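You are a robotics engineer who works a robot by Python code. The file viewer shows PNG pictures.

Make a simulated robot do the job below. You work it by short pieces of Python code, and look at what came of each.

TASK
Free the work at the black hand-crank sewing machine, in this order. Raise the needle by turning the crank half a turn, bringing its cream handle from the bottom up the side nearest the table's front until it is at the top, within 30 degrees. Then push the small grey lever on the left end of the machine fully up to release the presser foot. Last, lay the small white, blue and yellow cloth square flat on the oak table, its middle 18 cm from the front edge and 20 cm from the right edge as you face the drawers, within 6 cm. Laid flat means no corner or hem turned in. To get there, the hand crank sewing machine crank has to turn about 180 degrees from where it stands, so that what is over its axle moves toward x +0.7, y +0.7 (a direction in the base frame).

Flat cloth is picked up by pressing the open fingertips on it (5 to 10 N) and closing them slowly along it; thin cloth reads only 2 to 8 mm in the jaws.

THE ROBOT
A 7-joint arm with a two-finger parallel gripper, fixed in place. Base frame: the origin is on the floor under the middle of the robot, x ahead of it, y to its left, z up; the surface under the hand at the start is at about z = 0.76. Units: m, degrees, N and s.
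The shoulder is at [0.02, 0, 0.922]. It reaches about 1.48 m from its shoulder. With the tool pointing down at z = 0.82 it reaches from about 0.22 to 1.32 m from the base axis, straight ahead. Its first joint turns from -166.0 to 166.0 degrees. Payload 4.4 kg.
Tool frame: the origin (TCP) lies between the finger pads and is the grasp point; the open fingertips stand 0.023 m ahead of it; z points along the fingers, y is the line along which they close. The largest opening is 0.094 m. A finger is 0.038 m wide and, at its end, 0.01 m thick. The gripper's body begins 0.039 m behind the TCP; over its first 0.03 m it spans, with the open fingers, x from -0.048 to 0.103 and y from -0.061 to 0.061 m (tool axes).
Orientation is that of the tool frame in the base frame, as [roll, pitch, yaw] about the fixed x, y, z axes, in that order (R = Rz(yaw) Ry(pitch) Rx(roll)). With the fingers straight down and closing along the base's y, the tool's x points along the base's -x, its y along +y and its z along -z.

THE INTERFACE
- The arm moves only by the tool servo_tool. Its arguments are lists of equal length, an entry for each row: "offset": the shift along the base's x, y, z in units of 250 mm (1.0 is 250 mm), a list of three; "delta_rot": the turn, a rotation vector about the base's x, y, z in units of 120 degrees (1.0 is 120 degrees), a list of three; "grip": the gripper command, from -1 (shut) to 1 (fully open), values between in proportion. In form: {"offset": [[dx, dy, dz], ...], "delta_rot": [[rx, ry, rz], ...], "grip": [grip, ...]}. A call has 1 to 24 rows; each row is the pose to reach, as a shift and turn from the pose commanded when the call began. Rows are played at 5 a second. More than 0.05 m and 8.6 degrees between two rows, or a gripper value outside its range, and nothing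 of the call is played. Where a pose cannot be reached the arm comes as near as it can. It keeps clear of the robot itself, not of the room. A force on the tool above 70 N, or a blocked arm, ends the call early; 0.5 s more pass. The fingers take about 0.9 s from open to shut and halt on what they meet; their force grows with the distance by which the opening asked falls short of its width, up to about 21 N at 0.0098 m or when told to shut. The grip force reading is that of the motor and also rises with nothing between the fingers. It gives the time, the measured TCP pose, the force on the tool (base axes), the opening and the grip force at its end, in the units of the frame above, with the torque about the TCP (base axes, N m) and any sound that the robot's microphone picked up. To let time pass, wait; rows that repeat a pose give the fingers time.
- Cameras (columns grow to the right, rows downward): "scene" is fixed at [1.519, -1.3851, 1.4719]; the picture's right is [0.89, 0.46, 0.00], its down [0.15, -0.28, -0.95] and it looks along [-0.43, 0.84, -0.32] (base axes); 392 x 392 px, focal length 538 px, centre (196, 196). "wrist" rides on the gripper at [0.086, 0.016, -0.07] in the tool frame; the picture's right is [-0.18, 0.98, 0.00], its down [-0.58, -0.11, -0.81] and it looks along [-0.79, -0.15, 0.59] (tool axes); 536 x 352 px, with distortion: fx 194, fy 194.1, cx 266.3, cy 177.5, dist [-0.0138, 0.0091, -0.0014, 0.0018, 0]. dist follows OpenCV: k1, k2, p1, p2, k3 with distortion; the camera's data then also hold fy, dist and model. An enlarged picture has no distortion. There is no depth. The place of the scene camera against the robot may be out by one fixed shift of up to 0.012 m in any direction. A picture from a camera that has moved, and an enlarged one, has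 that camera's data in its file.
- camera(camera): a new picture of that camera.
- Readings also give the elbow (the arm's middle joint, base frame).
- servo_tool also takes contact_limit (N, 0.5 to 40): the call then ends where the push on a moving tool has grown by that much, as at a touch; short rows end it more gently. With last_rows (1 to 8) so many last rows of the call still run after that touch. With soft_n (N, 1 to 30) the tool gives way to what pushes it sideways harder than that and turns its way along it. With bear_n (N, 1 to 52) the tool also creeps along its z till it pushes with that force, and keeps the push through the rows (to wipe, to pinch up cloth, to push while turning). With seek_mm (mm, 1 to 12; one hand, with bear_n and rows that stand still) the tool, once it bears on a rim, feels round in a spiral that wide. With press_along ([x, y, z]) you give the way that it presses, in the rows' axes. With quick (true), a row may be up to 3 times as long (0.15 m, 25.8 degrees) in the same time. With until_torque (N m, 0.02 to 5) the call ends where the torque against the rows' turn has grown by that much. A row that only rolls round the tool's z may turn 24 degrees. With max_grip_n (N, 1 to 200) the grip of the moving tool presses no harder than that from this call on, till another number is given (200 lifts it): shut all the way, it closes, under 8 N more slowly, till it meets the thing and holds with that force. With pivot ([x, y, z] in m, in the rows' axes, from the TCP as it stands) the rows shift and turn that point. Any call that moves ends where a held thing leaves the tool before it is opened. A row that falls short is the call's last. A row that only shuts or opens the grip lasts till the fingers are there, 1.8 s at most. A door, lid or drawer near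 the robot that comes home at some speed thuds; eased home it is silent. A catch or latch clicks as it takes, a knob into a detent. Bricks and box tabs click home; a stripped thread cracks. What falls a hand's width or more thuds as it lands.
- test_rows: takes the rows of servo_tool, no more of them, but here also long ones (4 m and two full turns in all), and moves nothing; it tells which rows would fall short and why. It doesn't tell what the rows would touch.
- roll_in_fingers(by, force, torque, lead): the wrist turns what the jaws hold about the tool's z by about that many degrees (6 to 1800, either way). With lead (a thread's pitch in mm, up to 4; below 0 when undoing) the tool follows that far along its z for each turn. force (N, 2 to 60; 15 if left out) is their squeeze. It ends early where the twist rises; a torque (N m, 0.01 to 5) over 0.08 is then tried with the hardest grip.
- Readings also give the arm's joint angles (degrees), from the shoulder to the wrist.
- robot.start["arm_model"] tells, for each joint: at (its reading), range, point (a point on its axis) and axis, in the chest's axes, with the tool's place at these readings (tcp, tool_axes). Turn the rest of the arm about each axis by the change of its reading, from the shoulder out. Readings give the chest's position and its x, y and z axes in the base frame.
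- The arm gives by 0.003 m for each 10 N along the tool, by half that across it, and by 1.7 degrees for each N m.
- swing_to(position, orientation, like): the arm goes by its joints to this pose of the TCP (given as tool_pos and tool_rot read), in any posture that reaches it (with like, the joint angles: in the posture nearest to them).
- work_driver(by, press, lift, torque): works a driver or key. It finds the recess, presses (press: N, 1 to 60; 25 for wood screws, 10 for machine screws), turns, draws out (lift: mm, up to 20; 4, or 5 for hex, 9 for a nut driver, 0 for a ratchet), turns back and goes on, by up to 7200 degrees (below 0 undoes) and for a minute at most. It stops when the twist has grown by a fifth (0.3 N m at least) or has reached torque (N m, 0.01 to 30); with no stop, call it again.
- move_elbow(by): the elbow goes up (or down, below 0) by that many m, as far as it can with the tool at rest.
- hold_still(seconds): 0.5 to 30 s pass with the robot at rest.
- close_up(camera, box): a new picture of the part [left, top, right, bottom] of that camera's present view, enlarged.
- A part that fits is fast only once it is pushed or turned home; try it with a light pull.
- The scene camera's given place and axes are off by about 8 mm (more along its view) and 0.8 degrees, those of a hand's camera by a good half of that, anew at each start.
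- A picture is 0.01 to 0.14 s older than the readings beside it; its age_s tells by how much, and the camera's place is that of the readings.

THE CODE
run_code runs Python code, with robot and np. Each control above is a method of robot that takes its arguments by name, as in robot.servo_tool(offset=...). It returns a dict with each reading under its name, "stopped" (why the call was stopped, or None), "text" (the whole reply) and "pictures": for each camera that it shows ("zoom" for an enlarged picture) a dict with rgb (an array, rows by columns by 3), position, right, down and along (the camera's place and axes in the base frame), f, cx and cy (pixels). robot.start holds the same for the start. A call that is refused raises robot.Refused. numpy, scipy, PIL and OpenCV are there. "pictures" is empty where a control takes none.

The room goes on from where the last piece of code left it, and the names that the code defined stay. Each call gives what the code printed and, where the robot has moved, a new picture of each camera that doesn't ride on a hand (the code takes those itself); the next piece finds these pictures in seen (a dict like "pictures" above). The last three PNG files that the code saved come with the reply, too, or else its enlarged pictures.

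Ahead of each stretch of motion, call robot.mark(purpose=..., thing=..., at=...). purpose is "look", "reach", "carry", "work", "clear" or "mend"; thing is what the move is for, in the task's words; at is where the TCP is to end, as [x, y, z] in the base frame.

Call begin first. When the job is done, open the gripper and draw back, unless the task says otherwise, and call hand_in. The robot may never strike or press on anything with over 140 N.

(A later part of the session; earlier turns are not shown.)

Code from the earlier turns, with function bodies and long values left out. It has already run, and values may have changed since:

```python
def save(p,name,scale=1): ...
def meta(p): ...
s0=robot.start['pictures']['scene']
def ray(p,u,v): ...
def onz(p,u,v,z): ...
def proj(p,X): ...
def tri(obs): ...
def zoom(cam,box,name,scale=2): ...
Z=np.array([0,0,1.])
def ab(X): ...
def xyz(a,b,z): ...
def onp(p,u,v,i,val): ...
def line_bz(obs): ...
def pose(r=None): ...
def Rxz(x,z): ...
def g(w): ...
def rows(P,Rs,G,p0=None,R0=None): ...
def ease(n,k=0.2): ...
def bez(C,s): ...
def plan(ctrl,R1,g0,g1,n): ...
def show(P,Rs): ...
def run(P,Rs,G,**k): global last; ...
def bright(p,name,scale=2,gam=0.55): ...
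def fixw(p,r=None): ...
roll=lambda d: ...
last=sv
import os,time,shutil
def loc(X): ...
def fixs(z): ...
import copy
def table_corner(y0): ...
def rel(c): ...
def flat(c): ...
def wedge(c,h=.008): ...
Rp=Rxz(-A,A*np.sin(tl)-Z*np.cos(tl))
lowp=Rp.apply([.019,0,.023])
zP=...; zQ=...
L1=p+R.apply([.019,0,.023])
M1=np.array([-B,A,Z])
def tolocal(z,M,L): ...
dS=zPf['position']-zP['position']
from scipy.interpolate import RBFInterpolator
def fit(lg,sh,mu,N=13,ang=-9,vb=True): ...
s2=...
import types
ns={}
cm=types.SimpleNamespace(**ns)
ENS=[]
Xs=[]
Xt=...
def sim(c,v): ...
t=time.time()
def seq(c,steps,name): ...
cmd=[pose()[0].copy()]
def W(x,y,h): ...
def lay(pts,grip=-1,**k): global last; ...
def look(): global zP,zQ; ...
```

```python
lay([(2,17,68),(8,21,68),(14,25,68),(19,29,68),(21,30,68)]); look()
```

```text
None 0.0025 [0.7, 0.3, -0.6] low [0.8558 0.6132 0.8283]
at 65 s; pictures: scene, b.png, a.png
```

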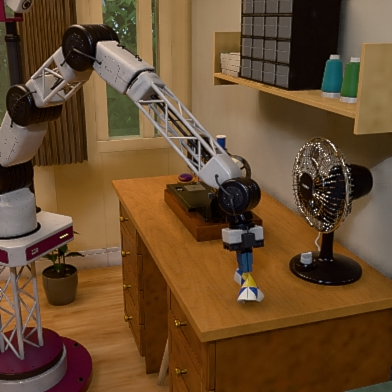

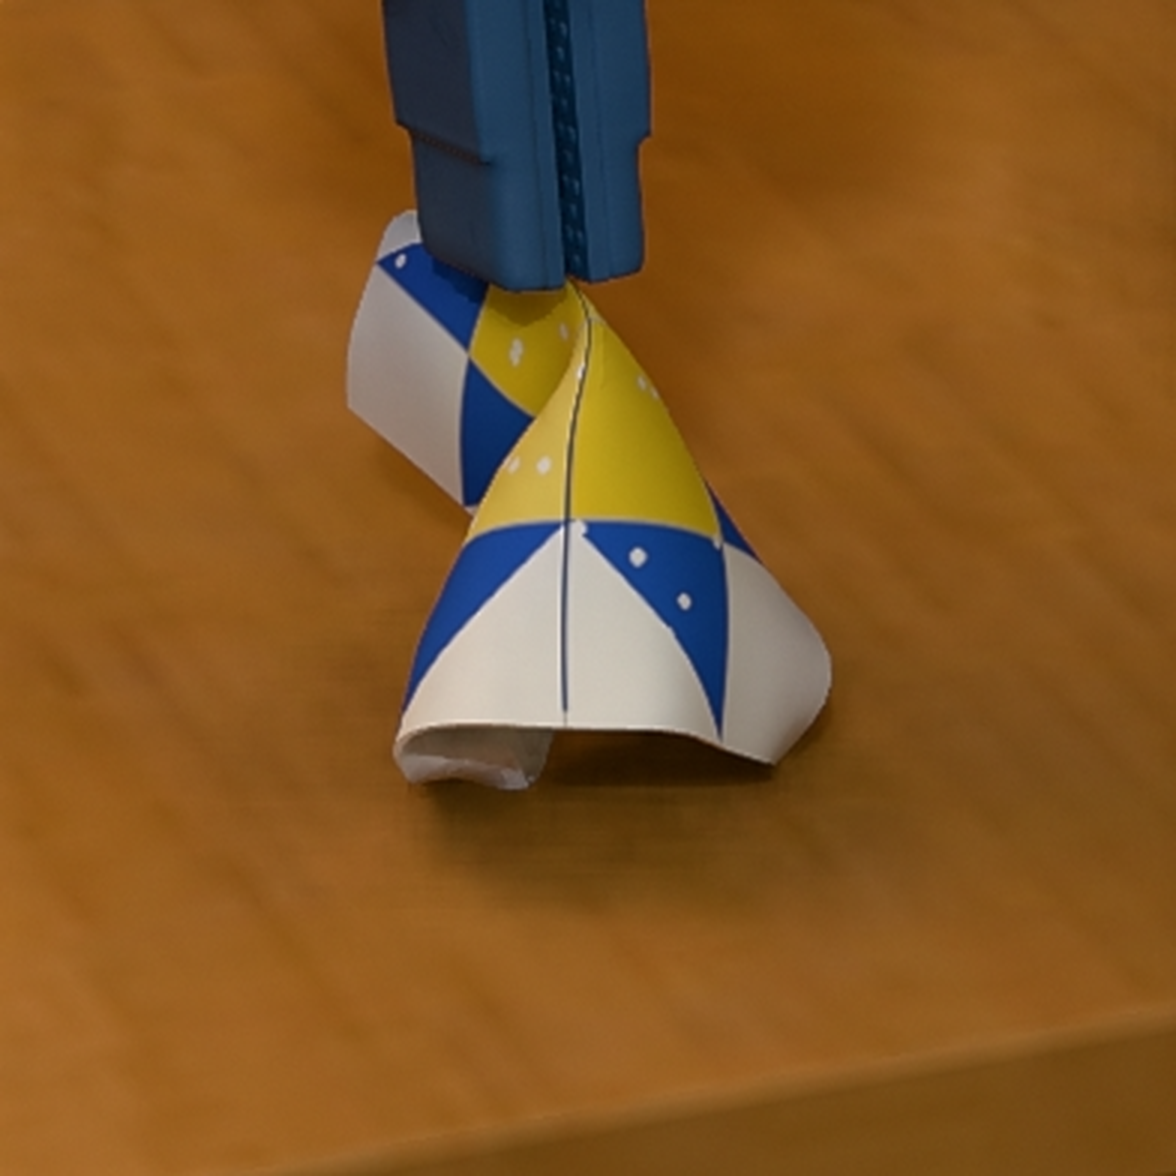

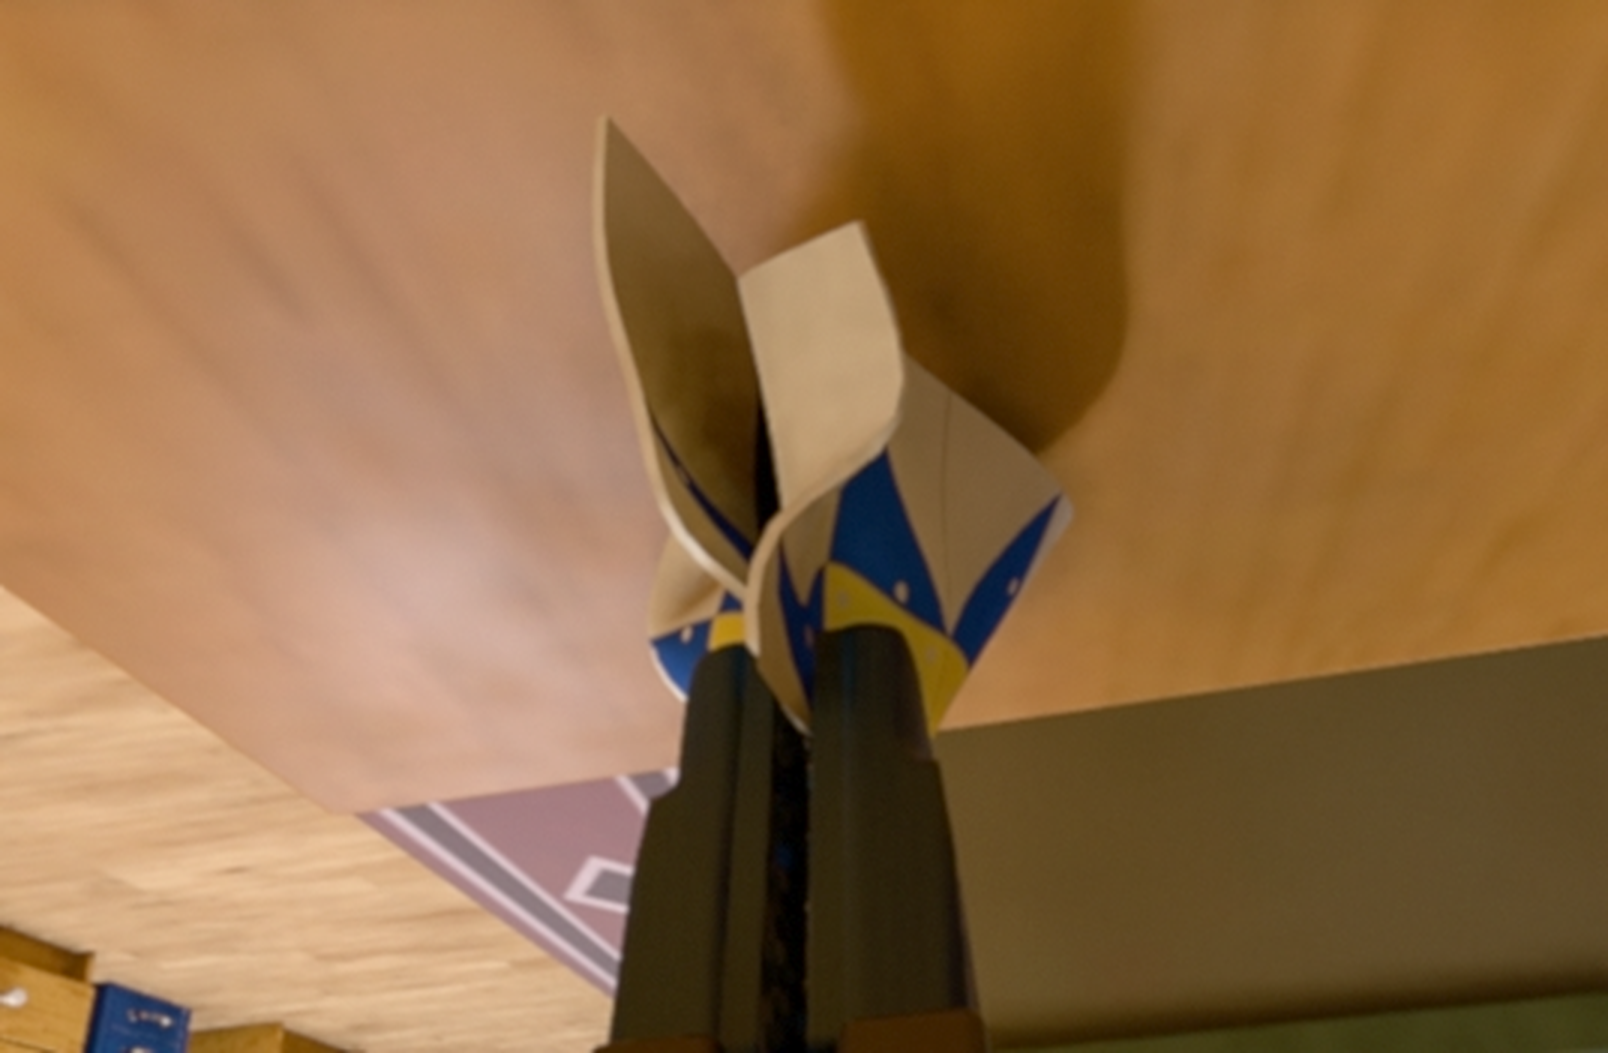

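```python
def look2():
    global zP2,zQ2
    u,v=proj(s0,pose()[0]*np.array([1,1,0])+xyz(.04,0,.775)); u=int(u);v=int(v)
    zP2=zoom('scene',[u-22,v-22,u+22,v+22],'d.png',3); bright(zP2,'d.png',3,.6); zP2=dict(zP2); zP2['position']=zP2['position']+dS
look2()
zQ2=fixw(zoom('wrist',[205,55,335,140],'c.png',3)); bright(zQ2,'c.png',3,.7)
Lc=pose()[0]+pose()[1].apply([.019,0,.023])
c1=tolocal(zP,M1,Lc); cw=tolocal(zQ,M1,Lc)
for n,o in dict(BRtri=[(c1,398,738),(cw,650,640)],yBL=[(c1,720,540),(cw,968,660)],Ltri2=[(c1,795,600),(cw,1060,497)]).items():
    X,e=tri([(c,u/3,v/3) for c,u,v in o]); print(n,np.round(X*1000),e)
for uv_ in ((775,765),(830,680),(410,782),(525,788)):
    print(uv_,[np.round(M1@(onz(zP,uv_[0]/3,uv_[1]/3,z_)-Lc)*1000) for z_ in (.76,.77)])
```

```text
BRtri [ 39.  62. -51.] [0.0, 0.0]
yBL [-19.  54. -30.] [0.0003, 0.0003]
Ltri2 [-37.  43. -50.] [0.0012, 0.0012]
(775, 765) [array([-28.,  60., -68.]), array([-20.,  76., -58.])]
(830, 680) [array([-48.,  38., -68.]), array([-40.,  54., -58.])]
(410, 782) [array([ 30.,  47., -68.]), array([ 37.,  63., -58.])]
(525, 788) [array([ 13.,  55., -68.]), array([ 20.,  71., -58.])]
at 65 s; pictures: d.png, c.png
```

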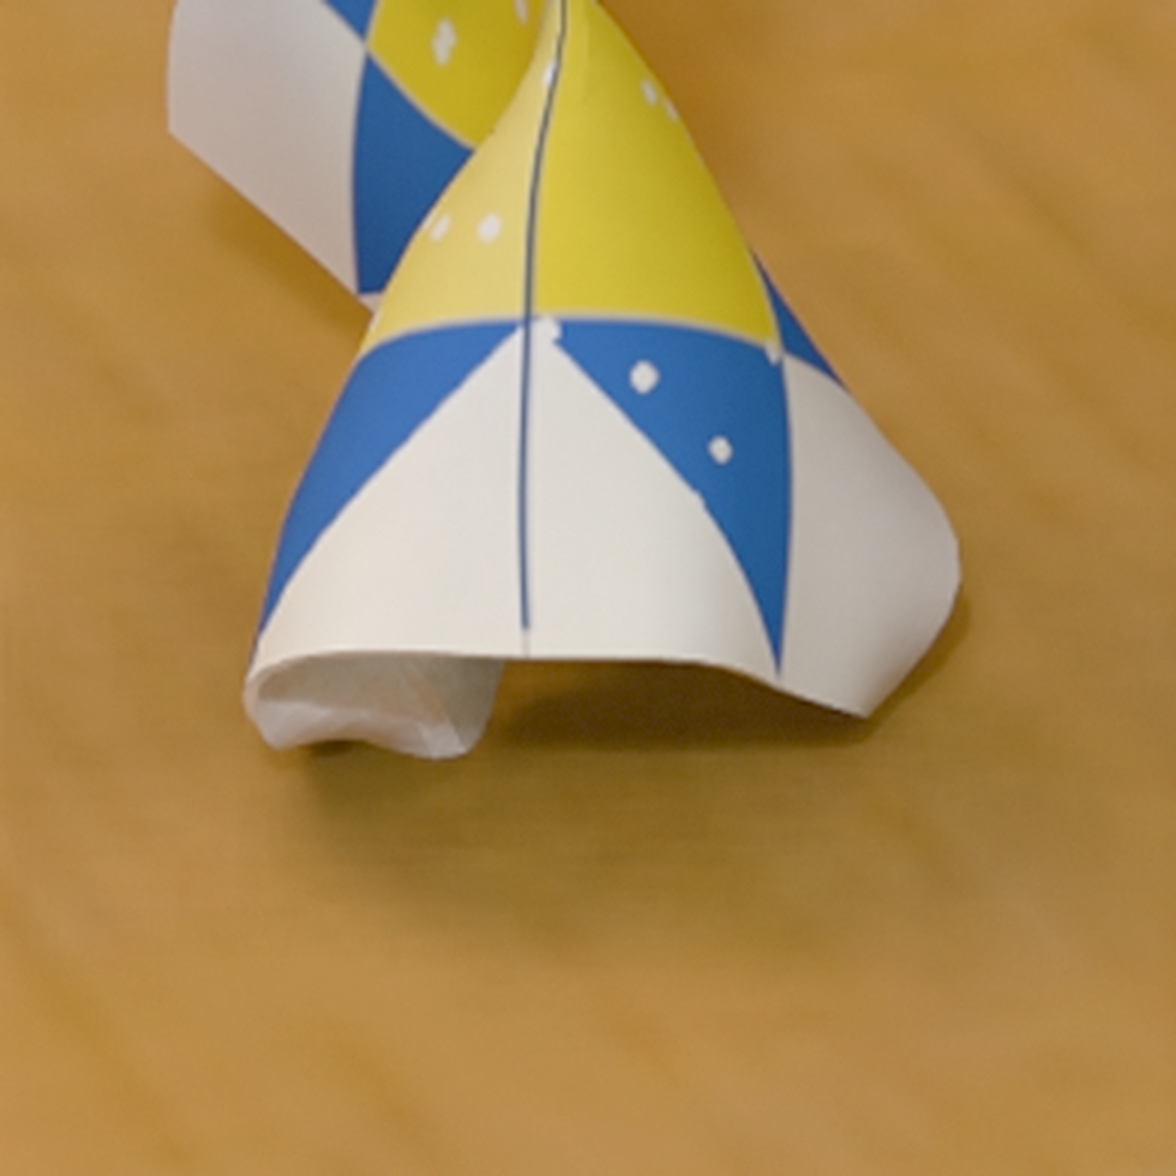

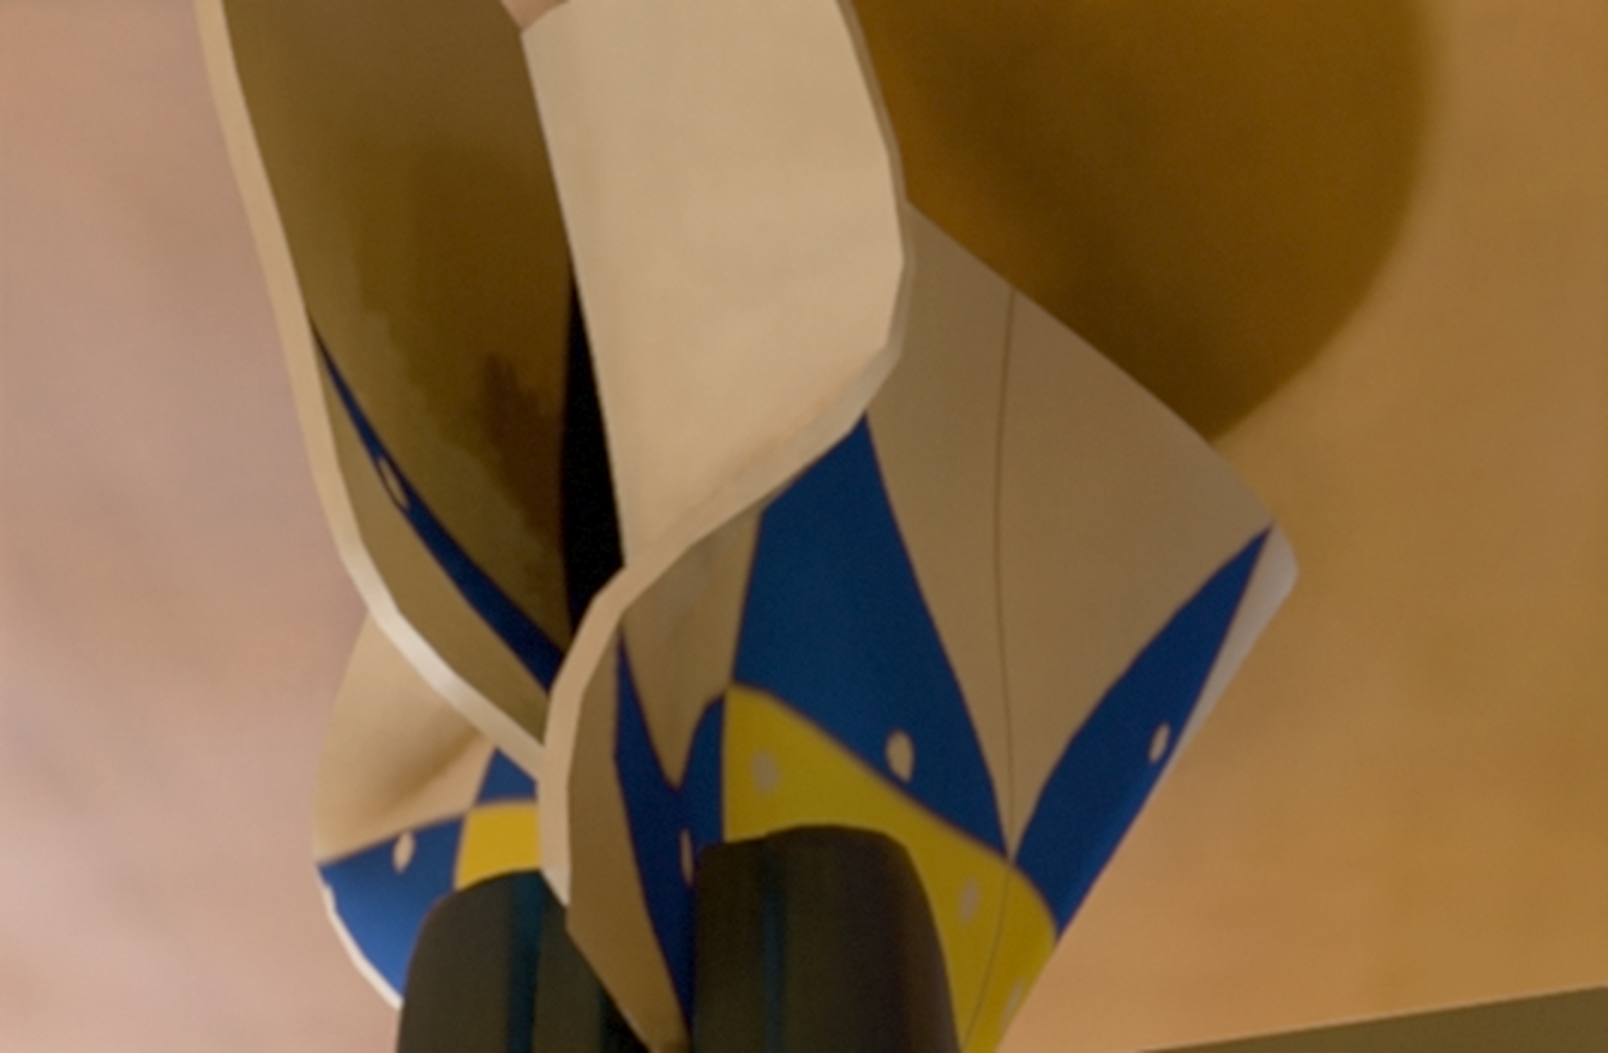

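```python
lay([(22,29,65),(24,26,60),(26,22,55),(27,19,52)]); look()
```

```text
None 0.0025 [0.5, -0.2, -0.6] low [0.844  0.6093 0.8121]
at 66 s; pictures: scene, b.png, a.png
```

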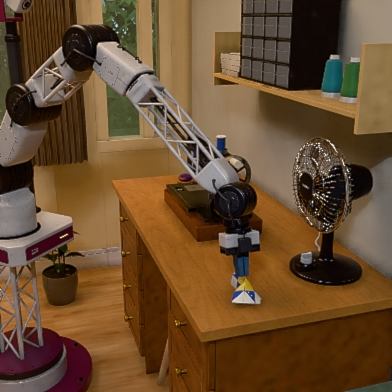

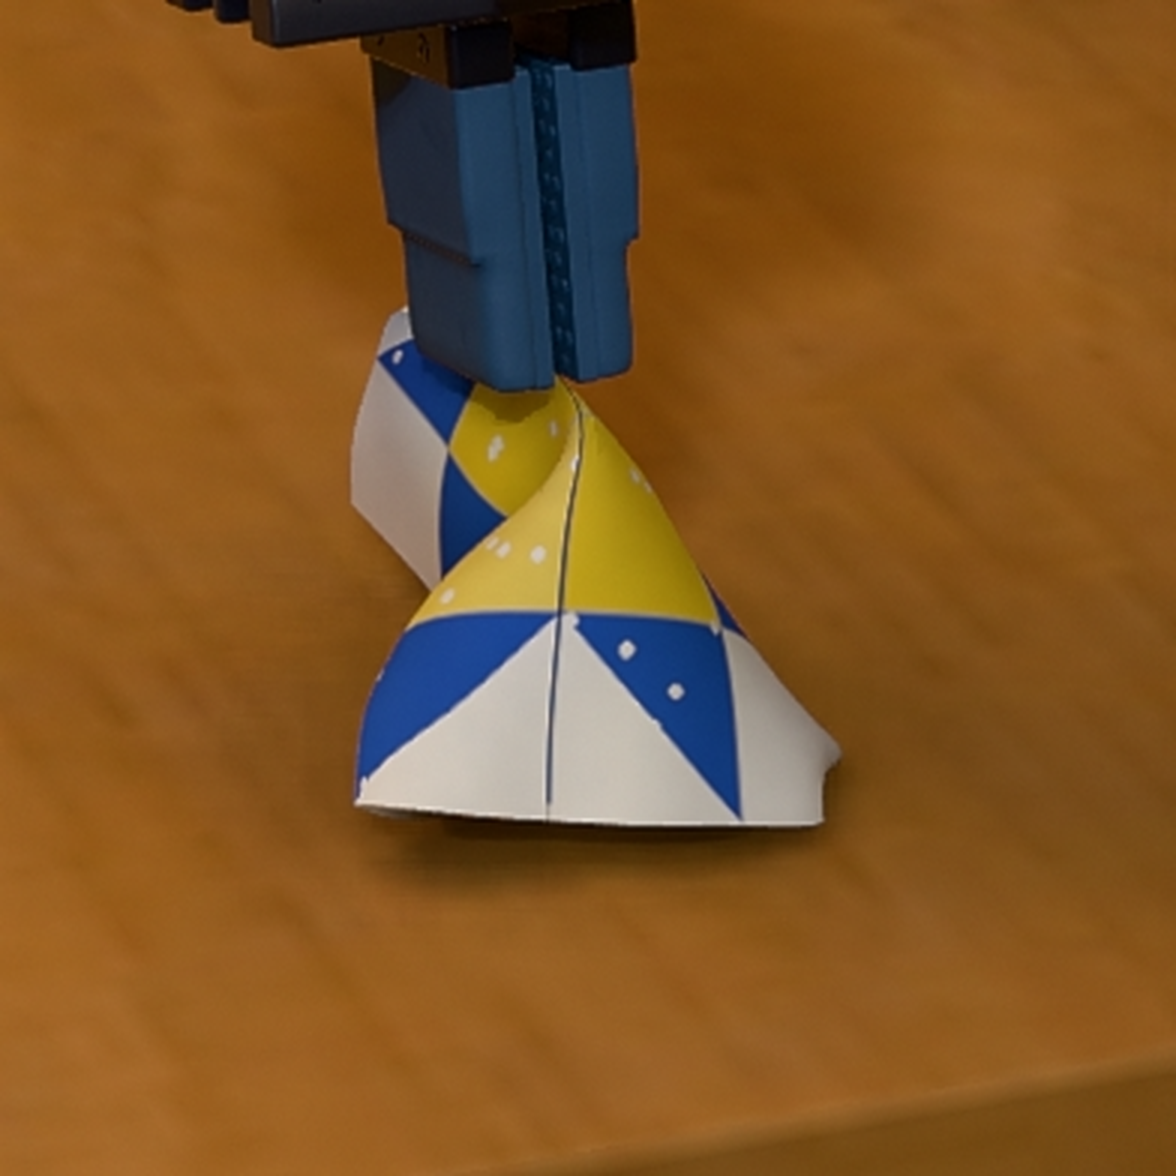

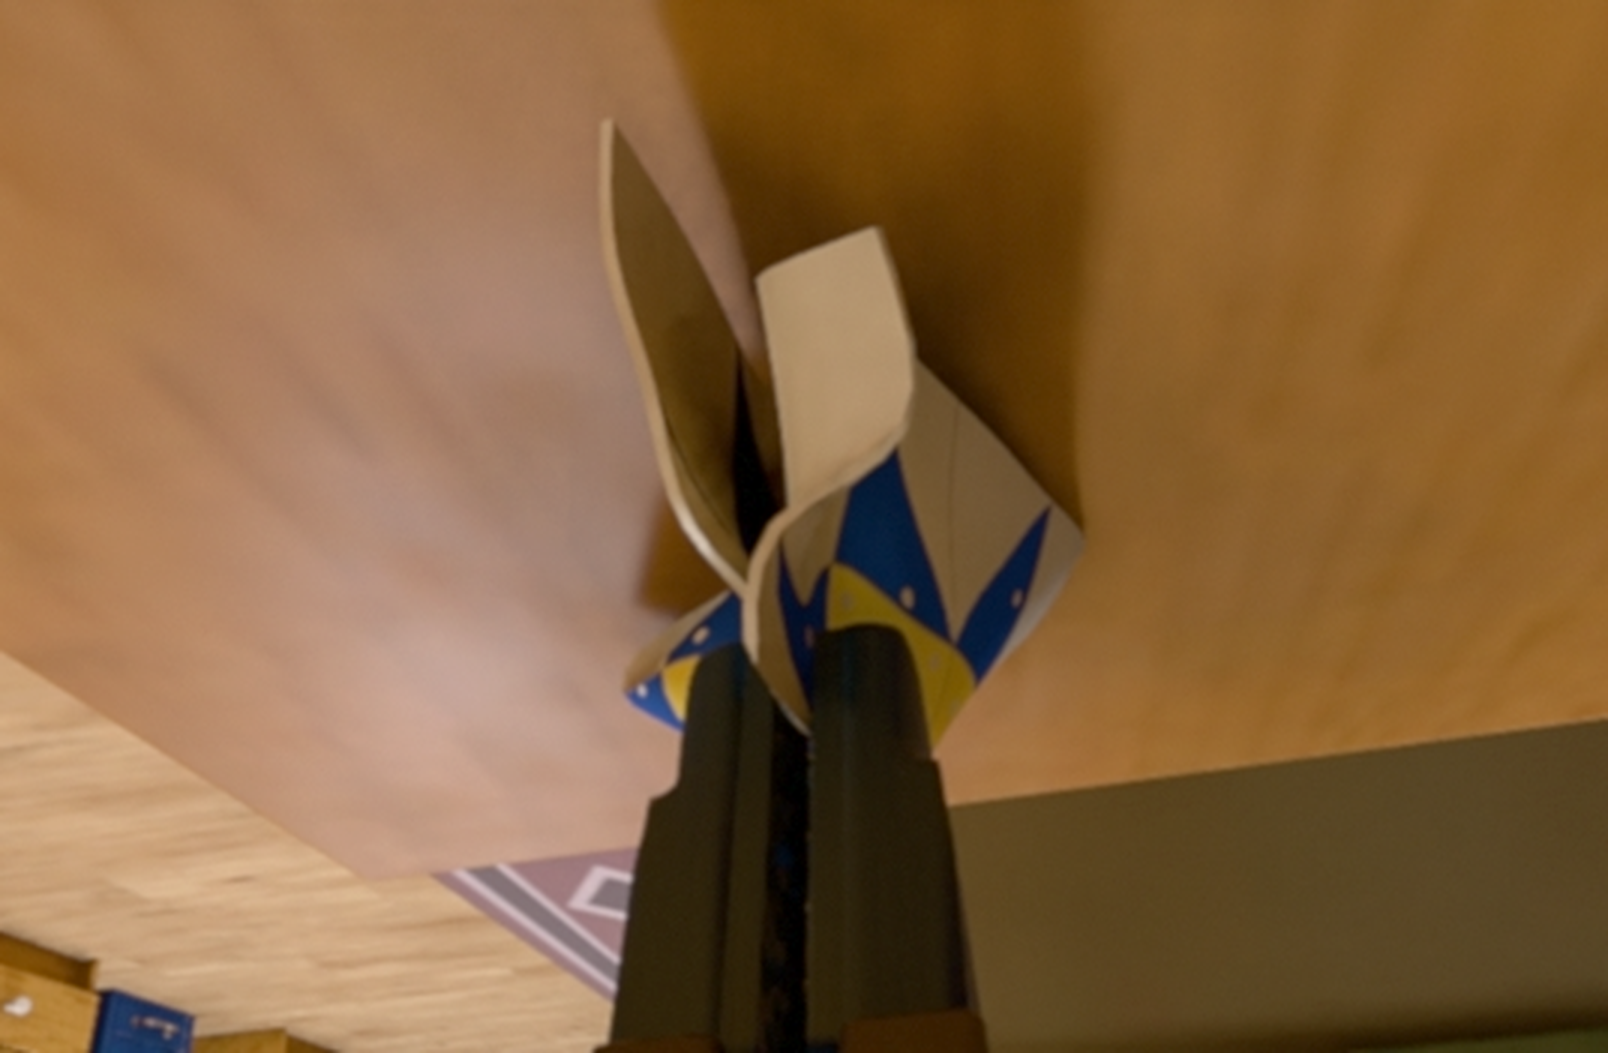

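```python
lay([(26,19,49),(22,19,46),(17,18,44),(12,18,43)]); look()
```

```text
None 0.0025 [-0.3, -0.4, -0.4] low [0.844  0.6231 0.8037]
at 68 s; pictures: scene, b.png, a.png
```

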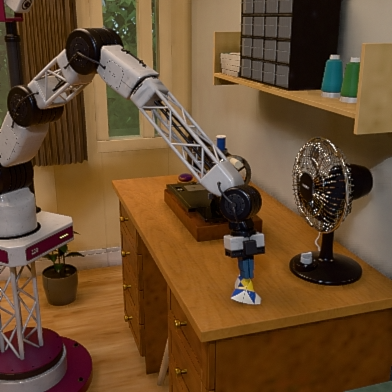

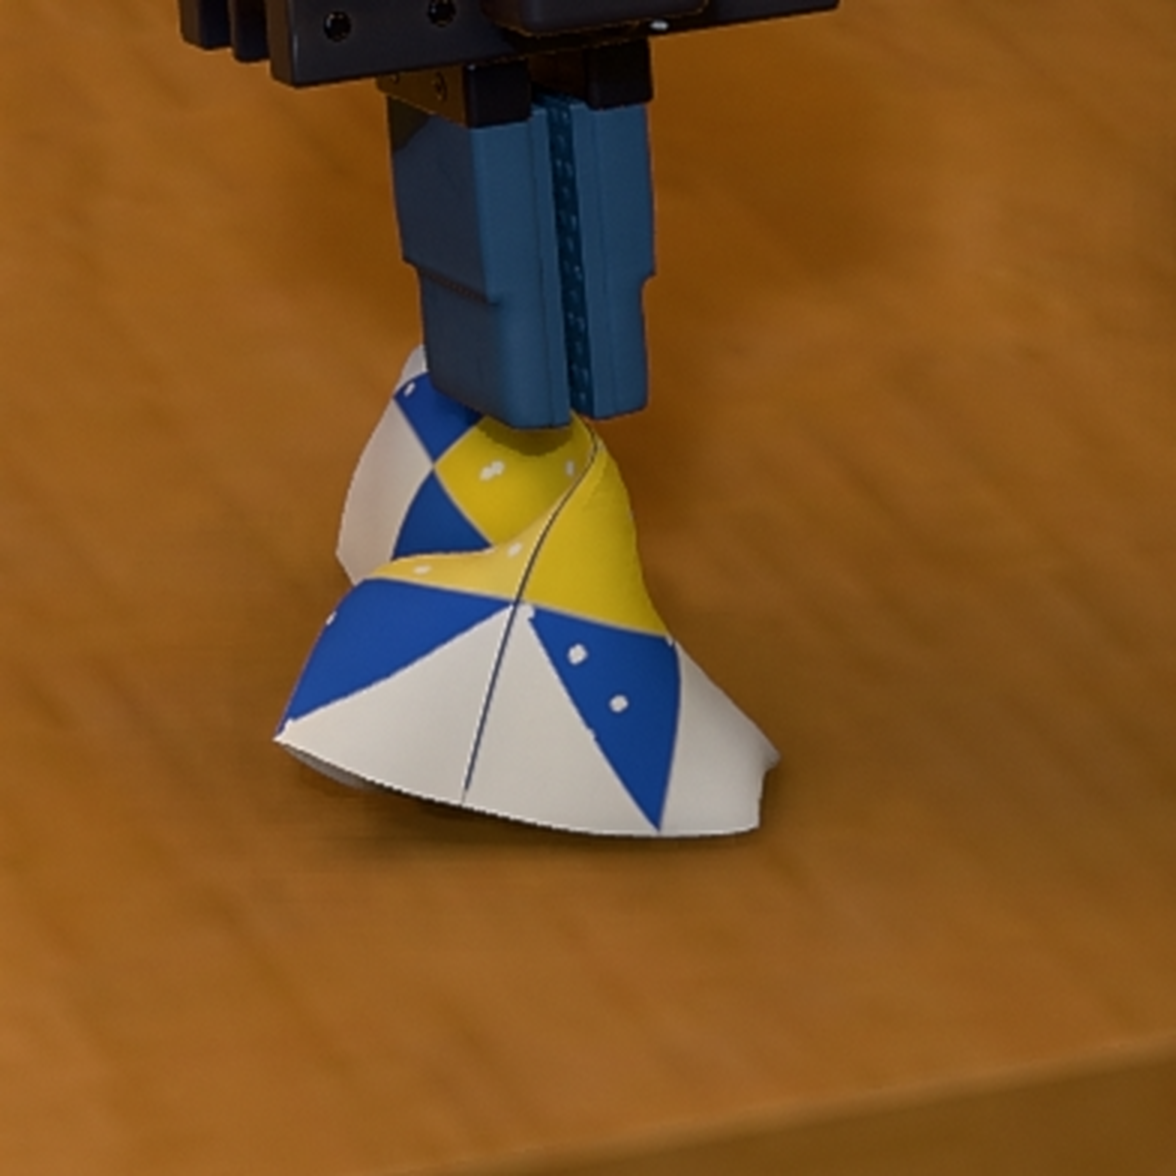

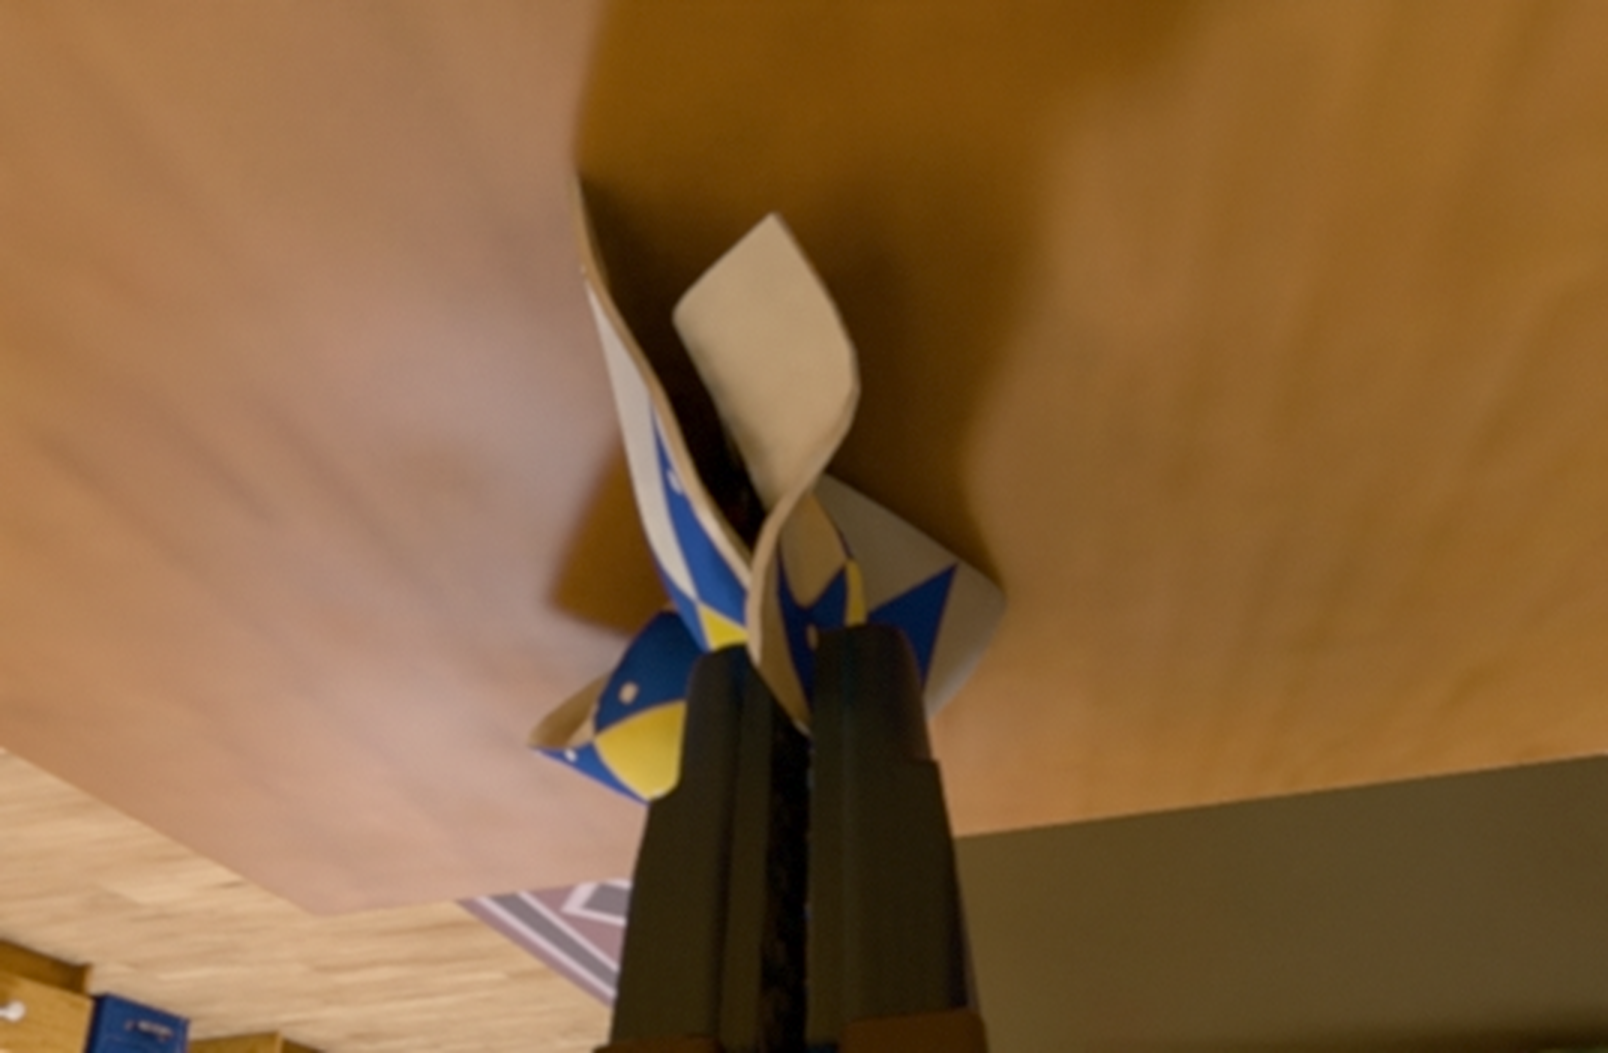

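```python
Lc=pose()[0]+pose()[1].apply([.019,0,.023])
c1=tolocal(zP,M1,Lc); cw=tolocal(zQ,M1,Lc)
for n,o in dict(BRtri=[(c1,277,738),(cw,533,745)],yBR=[(c1,360,580),(cw,595,740)],yFR=[(c1,434,462),(cw,699,603)],Ftri=[(c1,393,398),(cw,655,420)],Lfold=[(c1,778,760),(cw,1005,600)]).items():
    X,e=tri([(c,u/3,v/3) for c,u,v in o]); print(n,np.round(X*1000),e)
def onh(c,u,v,h): 
    o,d=ray(c,u/3,v/3); return np.round((o+d*(.76+h/1000-Lc[2]-o[2])/d[2])*1000)
for n,(c,u,v) in dict(FR=(cw,573,172),Ltri=(cw,675,320),Lmid=(cw,825,475),Ltri2=(cw,956,567),FL=(cw,775,213),Bmid=(c1,463,805),BLtri=(c1,659,830),yBL=(c1,672,638),yBm=(c1,518,603),Rh=(c1,337,552),Rh2=(c1,355,583)).items(): print(n,[onh(c,u,v,h).tolist() for h in (0,10,20,30)])
```

```text
BRtri [ 58.  55. -29.] [0.0004, 0.0004]
yBR [ 37.  35. -14.] [0.0004, 0.0004]
yFR [ 12.   6. -12.] [0.0003, 0.0003]
Ftri [  9. -20. -13.] [0.0, 0.0]
Lfold [-26.  59. -46.] [0.0009, 0.0009]
FR [[17.0, -25.0, -44.0], [14.0, -30.0, -34.0], [11.0, -36.0, -24.0], [8.0, -42.0, -14.0]]
Ltri [[12.0, -6.0, -44.0], [9.0, -14.0, -34.0], [7.0, -21.0, -24.0], [4.0, -29.0, -14.0]]
Lmid [[-1.0, 21.0, -44.0], [-3.0, 11.0, -34.0], [-4.0, 1.0, -24.0], [-5.0, -9.0, -14.0]]
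Ltri2 [[-18.0, 45.0, -44.0], [-18.0, 33.0, -34.0], [-18.0, 21.0, -24.0], [-18.0, 9.0, -14.0]]
FL [[-3.0, -16.0, -44.0], [-4.0, -23.0, -34.0], [-5.0, -29.0, -24.0], [-7.0, -36.0, -14.0]]
Bmid [[28.0, 60.0, -44.0], [35.0, 76.0, -34.0], [42.0, 92.0, -24.0], [49.0, 108.0, -14.0]]
BLtri [[2.0, 76.0, -44.0], [9.0, 92.0, -34.0], [16.0, 108.0, -24.0], [24.0, 124.0, -14.0]]
yBL [[-26.0, 19.0, -44.0], [-18.0, 36.0, -34.0], [-10.0, 53.0, -24.0], [-3.0, 69.0, -14.0]]
yBm [[-6.0, 0.0, -44.0], [1.0, 17.0, -34.0], [9.0, 34.0, -24.0], [16.0, 51.0, -14.0]]
Rh [[16.0, -26.0, -44.0], [23.0, -8.0, -34.0], [30.0, 9.0, -24.0], [38.0, 26.0, -14.0]]
Rh2 [[17.0, -15.0, -44.0], [24.0, 3.0, -34.0], [32.0, 20.0, -24.0], [39.0, 37.0, -14.0]]
at 68 s; pictures: none, as the robot has not moved
```

```python
s3=s2.replace("e*=(np.maximum(0,.0058-le)*1e5/le)[:,None]\n","fn=np.maximum(0,.0062-le)*1e5;e/=le[:,None];U=s.S@V;dv=U[pr[:,0]]-U[pr[:,1]];dv-=e*(dv*e).sum(1)[:,None];lv=np.sqrt((dv*dv).sum(1))+1e-9;e=e*fn[:,None]-dv*np.minimum(.5*fn/lv,800)[:,None]\n")
assert s3!=s2
ns={}; exec(s3,ns); cm=types.SimpleNamespace(**ns)
LM3={(65,0):(17,-25,-43),(65,32.5):(19,6,-43),(65,65):(24,28,-42),(65,97.5):(18,42,-42),(65,130):(36,62,-43),(32.5,128):(58,55,-29),(32.5,97.5):(37,35,-14),(32.5,65):(9,36,-20),(32.5,32.5):(12,6,-12),(32.5,2):(9,-20,-13),
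(0,130):(37,81,-31),(0,97.5):(18,56,-11),(0,65):(1,41,7),(0,32.5):(0,9,13),(0,0):(0,-20,18),(-32.5,128):(5,83,-40),(-32.5,97.5):(-8,57,-22),(-65,130):(-14,65,-43),(-63,97.5):(-18,42,-42),(-65,65):(2,17,-41),(-65,32.5):(9,-11,-38),(-65,0):(-6,-34,-17),(-32.5,65):(-2,27,-18),(-32.5,32.5):(-5,0,-10),(-32.5,2):(-4,-22,-2)}
def state(LMx,h,lg,sh,mu,N=15):
    uv=np.array(list(LMx))/1000; uv[:,1]-=.02
    f=RBFInterpolator(uv,np.array(list(LMx.values()))/1000,kernel='linear',degree=1)
    c=cm.C(lg,N=N,shear=sh,mu=mu); c.p=np.array([0,0,h/1000]); c.w=.005; c.X=f(c.X0[:,:2])+c.p
    u,v=c.X0[:,0],c.X0[:,1]+.02; a=np.radians(-9)
    J=np.where((abs(u)<.012)&(v>.02)&(v<.048)|(abs(u)<.001)&(v>.02)&(v<.057))[0]
    ev=np.array([0,np.cos(a),np.sin(a)]); eu=np.array([0,np.sin(a),-np.cos(a)])
    c.X[J]=c.p+np.array([0,.041,.007])+np.outer(v[J]-.065,ev)+np.outer(abs(u[J])*.965,eu)+np.outer(np.sign(np.round(u[J],4))*.0025,[1,0,0])
    c.setpin(J); c.Xt=c.X.copy()
    for i in range(10): c.go(.002); c.V*=0
    c.go(.15); c.Xt=None; c.Fe=None; c.go(.2); return c
E3=[state(LM3,44,*q) for q in ((.011,.5,.7),(.013,.5,.5),(.015,.3,.9))]
Xs=[('now',c.X) for c in E3]; OUT={}
t=time.time()
def letgo(c): c.setpin([]);c.go(.3,w=.06);c.go(.35,p=c.p+[0,0,.05]); return c
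for nm,d in dict(A=(.06,-.06),B=(-.06,-.06),C=(.015,-.08)).items():
    OUT[nm]=[letgo(copy.deepcopy(c).go(1.,p=[*d,.012])) for c in E3]
    print(nm,[flat(c) for c in OUT[nm]],round(time.time()-t))
cm.draw(Xs+[('A',c.X) for c in OUT['A']],'m0.png'); cm.draw([(k,c.X) for k in 'BC' for c in OUT[k]],'m1.png')
```

```text
A [0.32, 0.37, 0.19] 5
B [0.12, 0.17, 0.17] 11
C [0.33, 0.54, 0.28] 16
at 68 s; pictures: m0.png, m1.png
```

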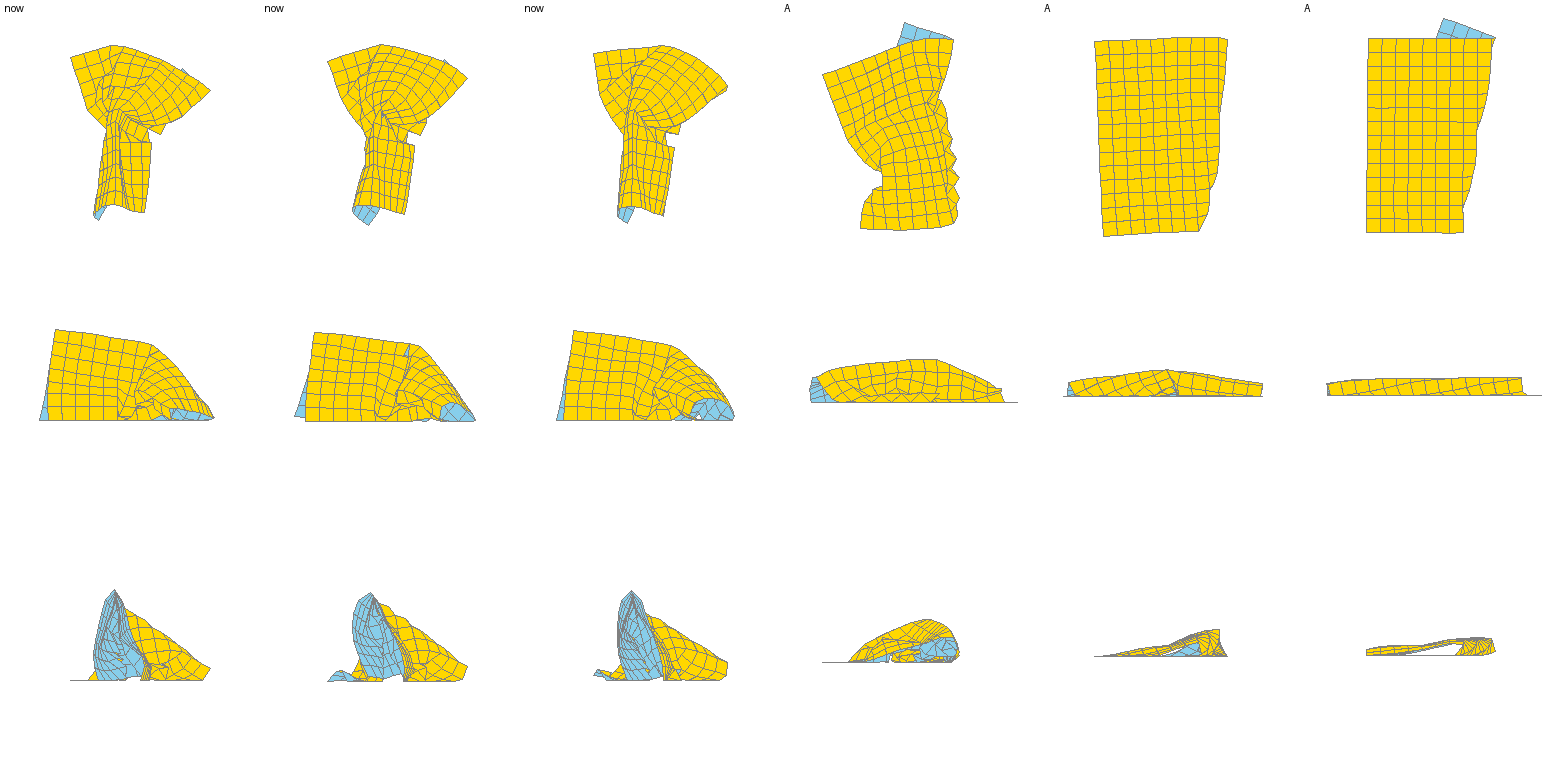

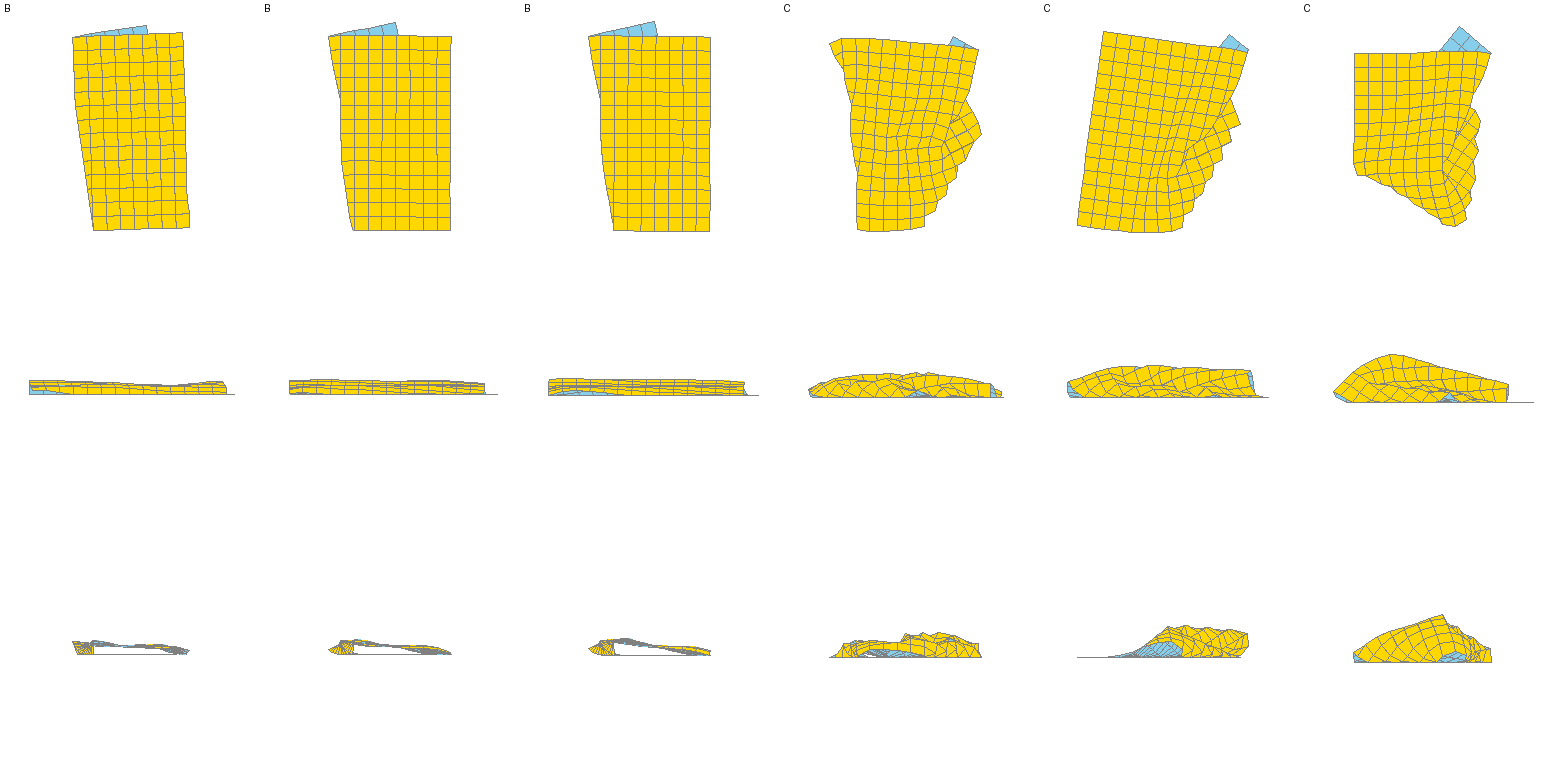

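```python
def smooth(c,side=-1,dist=.12):
    N=c.N; i=1 if side<0 else N-2
    pts=c.X[[i*N+3,i*N+N-3]]; d=pts[1]-pts[0]; n=np.array([d[1],-d[0],0]); n*=side/np.linalg.norm(n)
    m=np.where(np.min(np.linalg.norm(c.X[:,None,:2]-pts[None,:,:2],axis=2),1)<.007)[0]
    c.X[m,2]=np.minimum(c.X[m,2],.004); c.setpin(m); c.go(1.2,p=c.p+n*dist); c.setpin([]); c.go(.2); return c
t=time.time();Xs=[];Ys=[]
for d in ((.025,-.03,.012),(.04,-.05,.012),(.035,-.04,.028)):
    r=[]
    for c in E3:
        c=letgo(copy.deepcopy(c).go(.35,p=[d[0]*.6,d[1]*.2,.040]).go(.5,p=d)); f=flat(c); Xs.append((str(d),c.X.copy())); smooth(c); r.append((f,flat(c))); Ys.append(('',c.X))
    print(d,r,round(time.time()-t))
cm.draw(Xs,'m0.png',1300); cm.draw(Ys,'m1.png',1300)
```

```text
(0.025, -0.03, 0.012) [(0.3, 0.69), (0.26, 0.94), (0.34, 0.99)] 9
(0.04, -0.05, 0.012) [(0.3, 1.0), (0.33, 0.87), (0.32, 1.0)] 18
(0.035, -0.04, 0.028) [(0.35, 1.0), (0.4, 1.0), (0.25, 1.0)] 26
at 68 s; pictures: none, as the robot has not moved
```

```python
pts=bez([(12,18,43),(40,14,41),(52,-10,33),(62,-52,25)],ease(12))
lay(pts); look()
```

```text
None 0.0025 [-0.7, -0.2, -0.3] low [0.7735 0.5727 0.7859]
at 70 s; pictures: scene, b.png, a.png
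```

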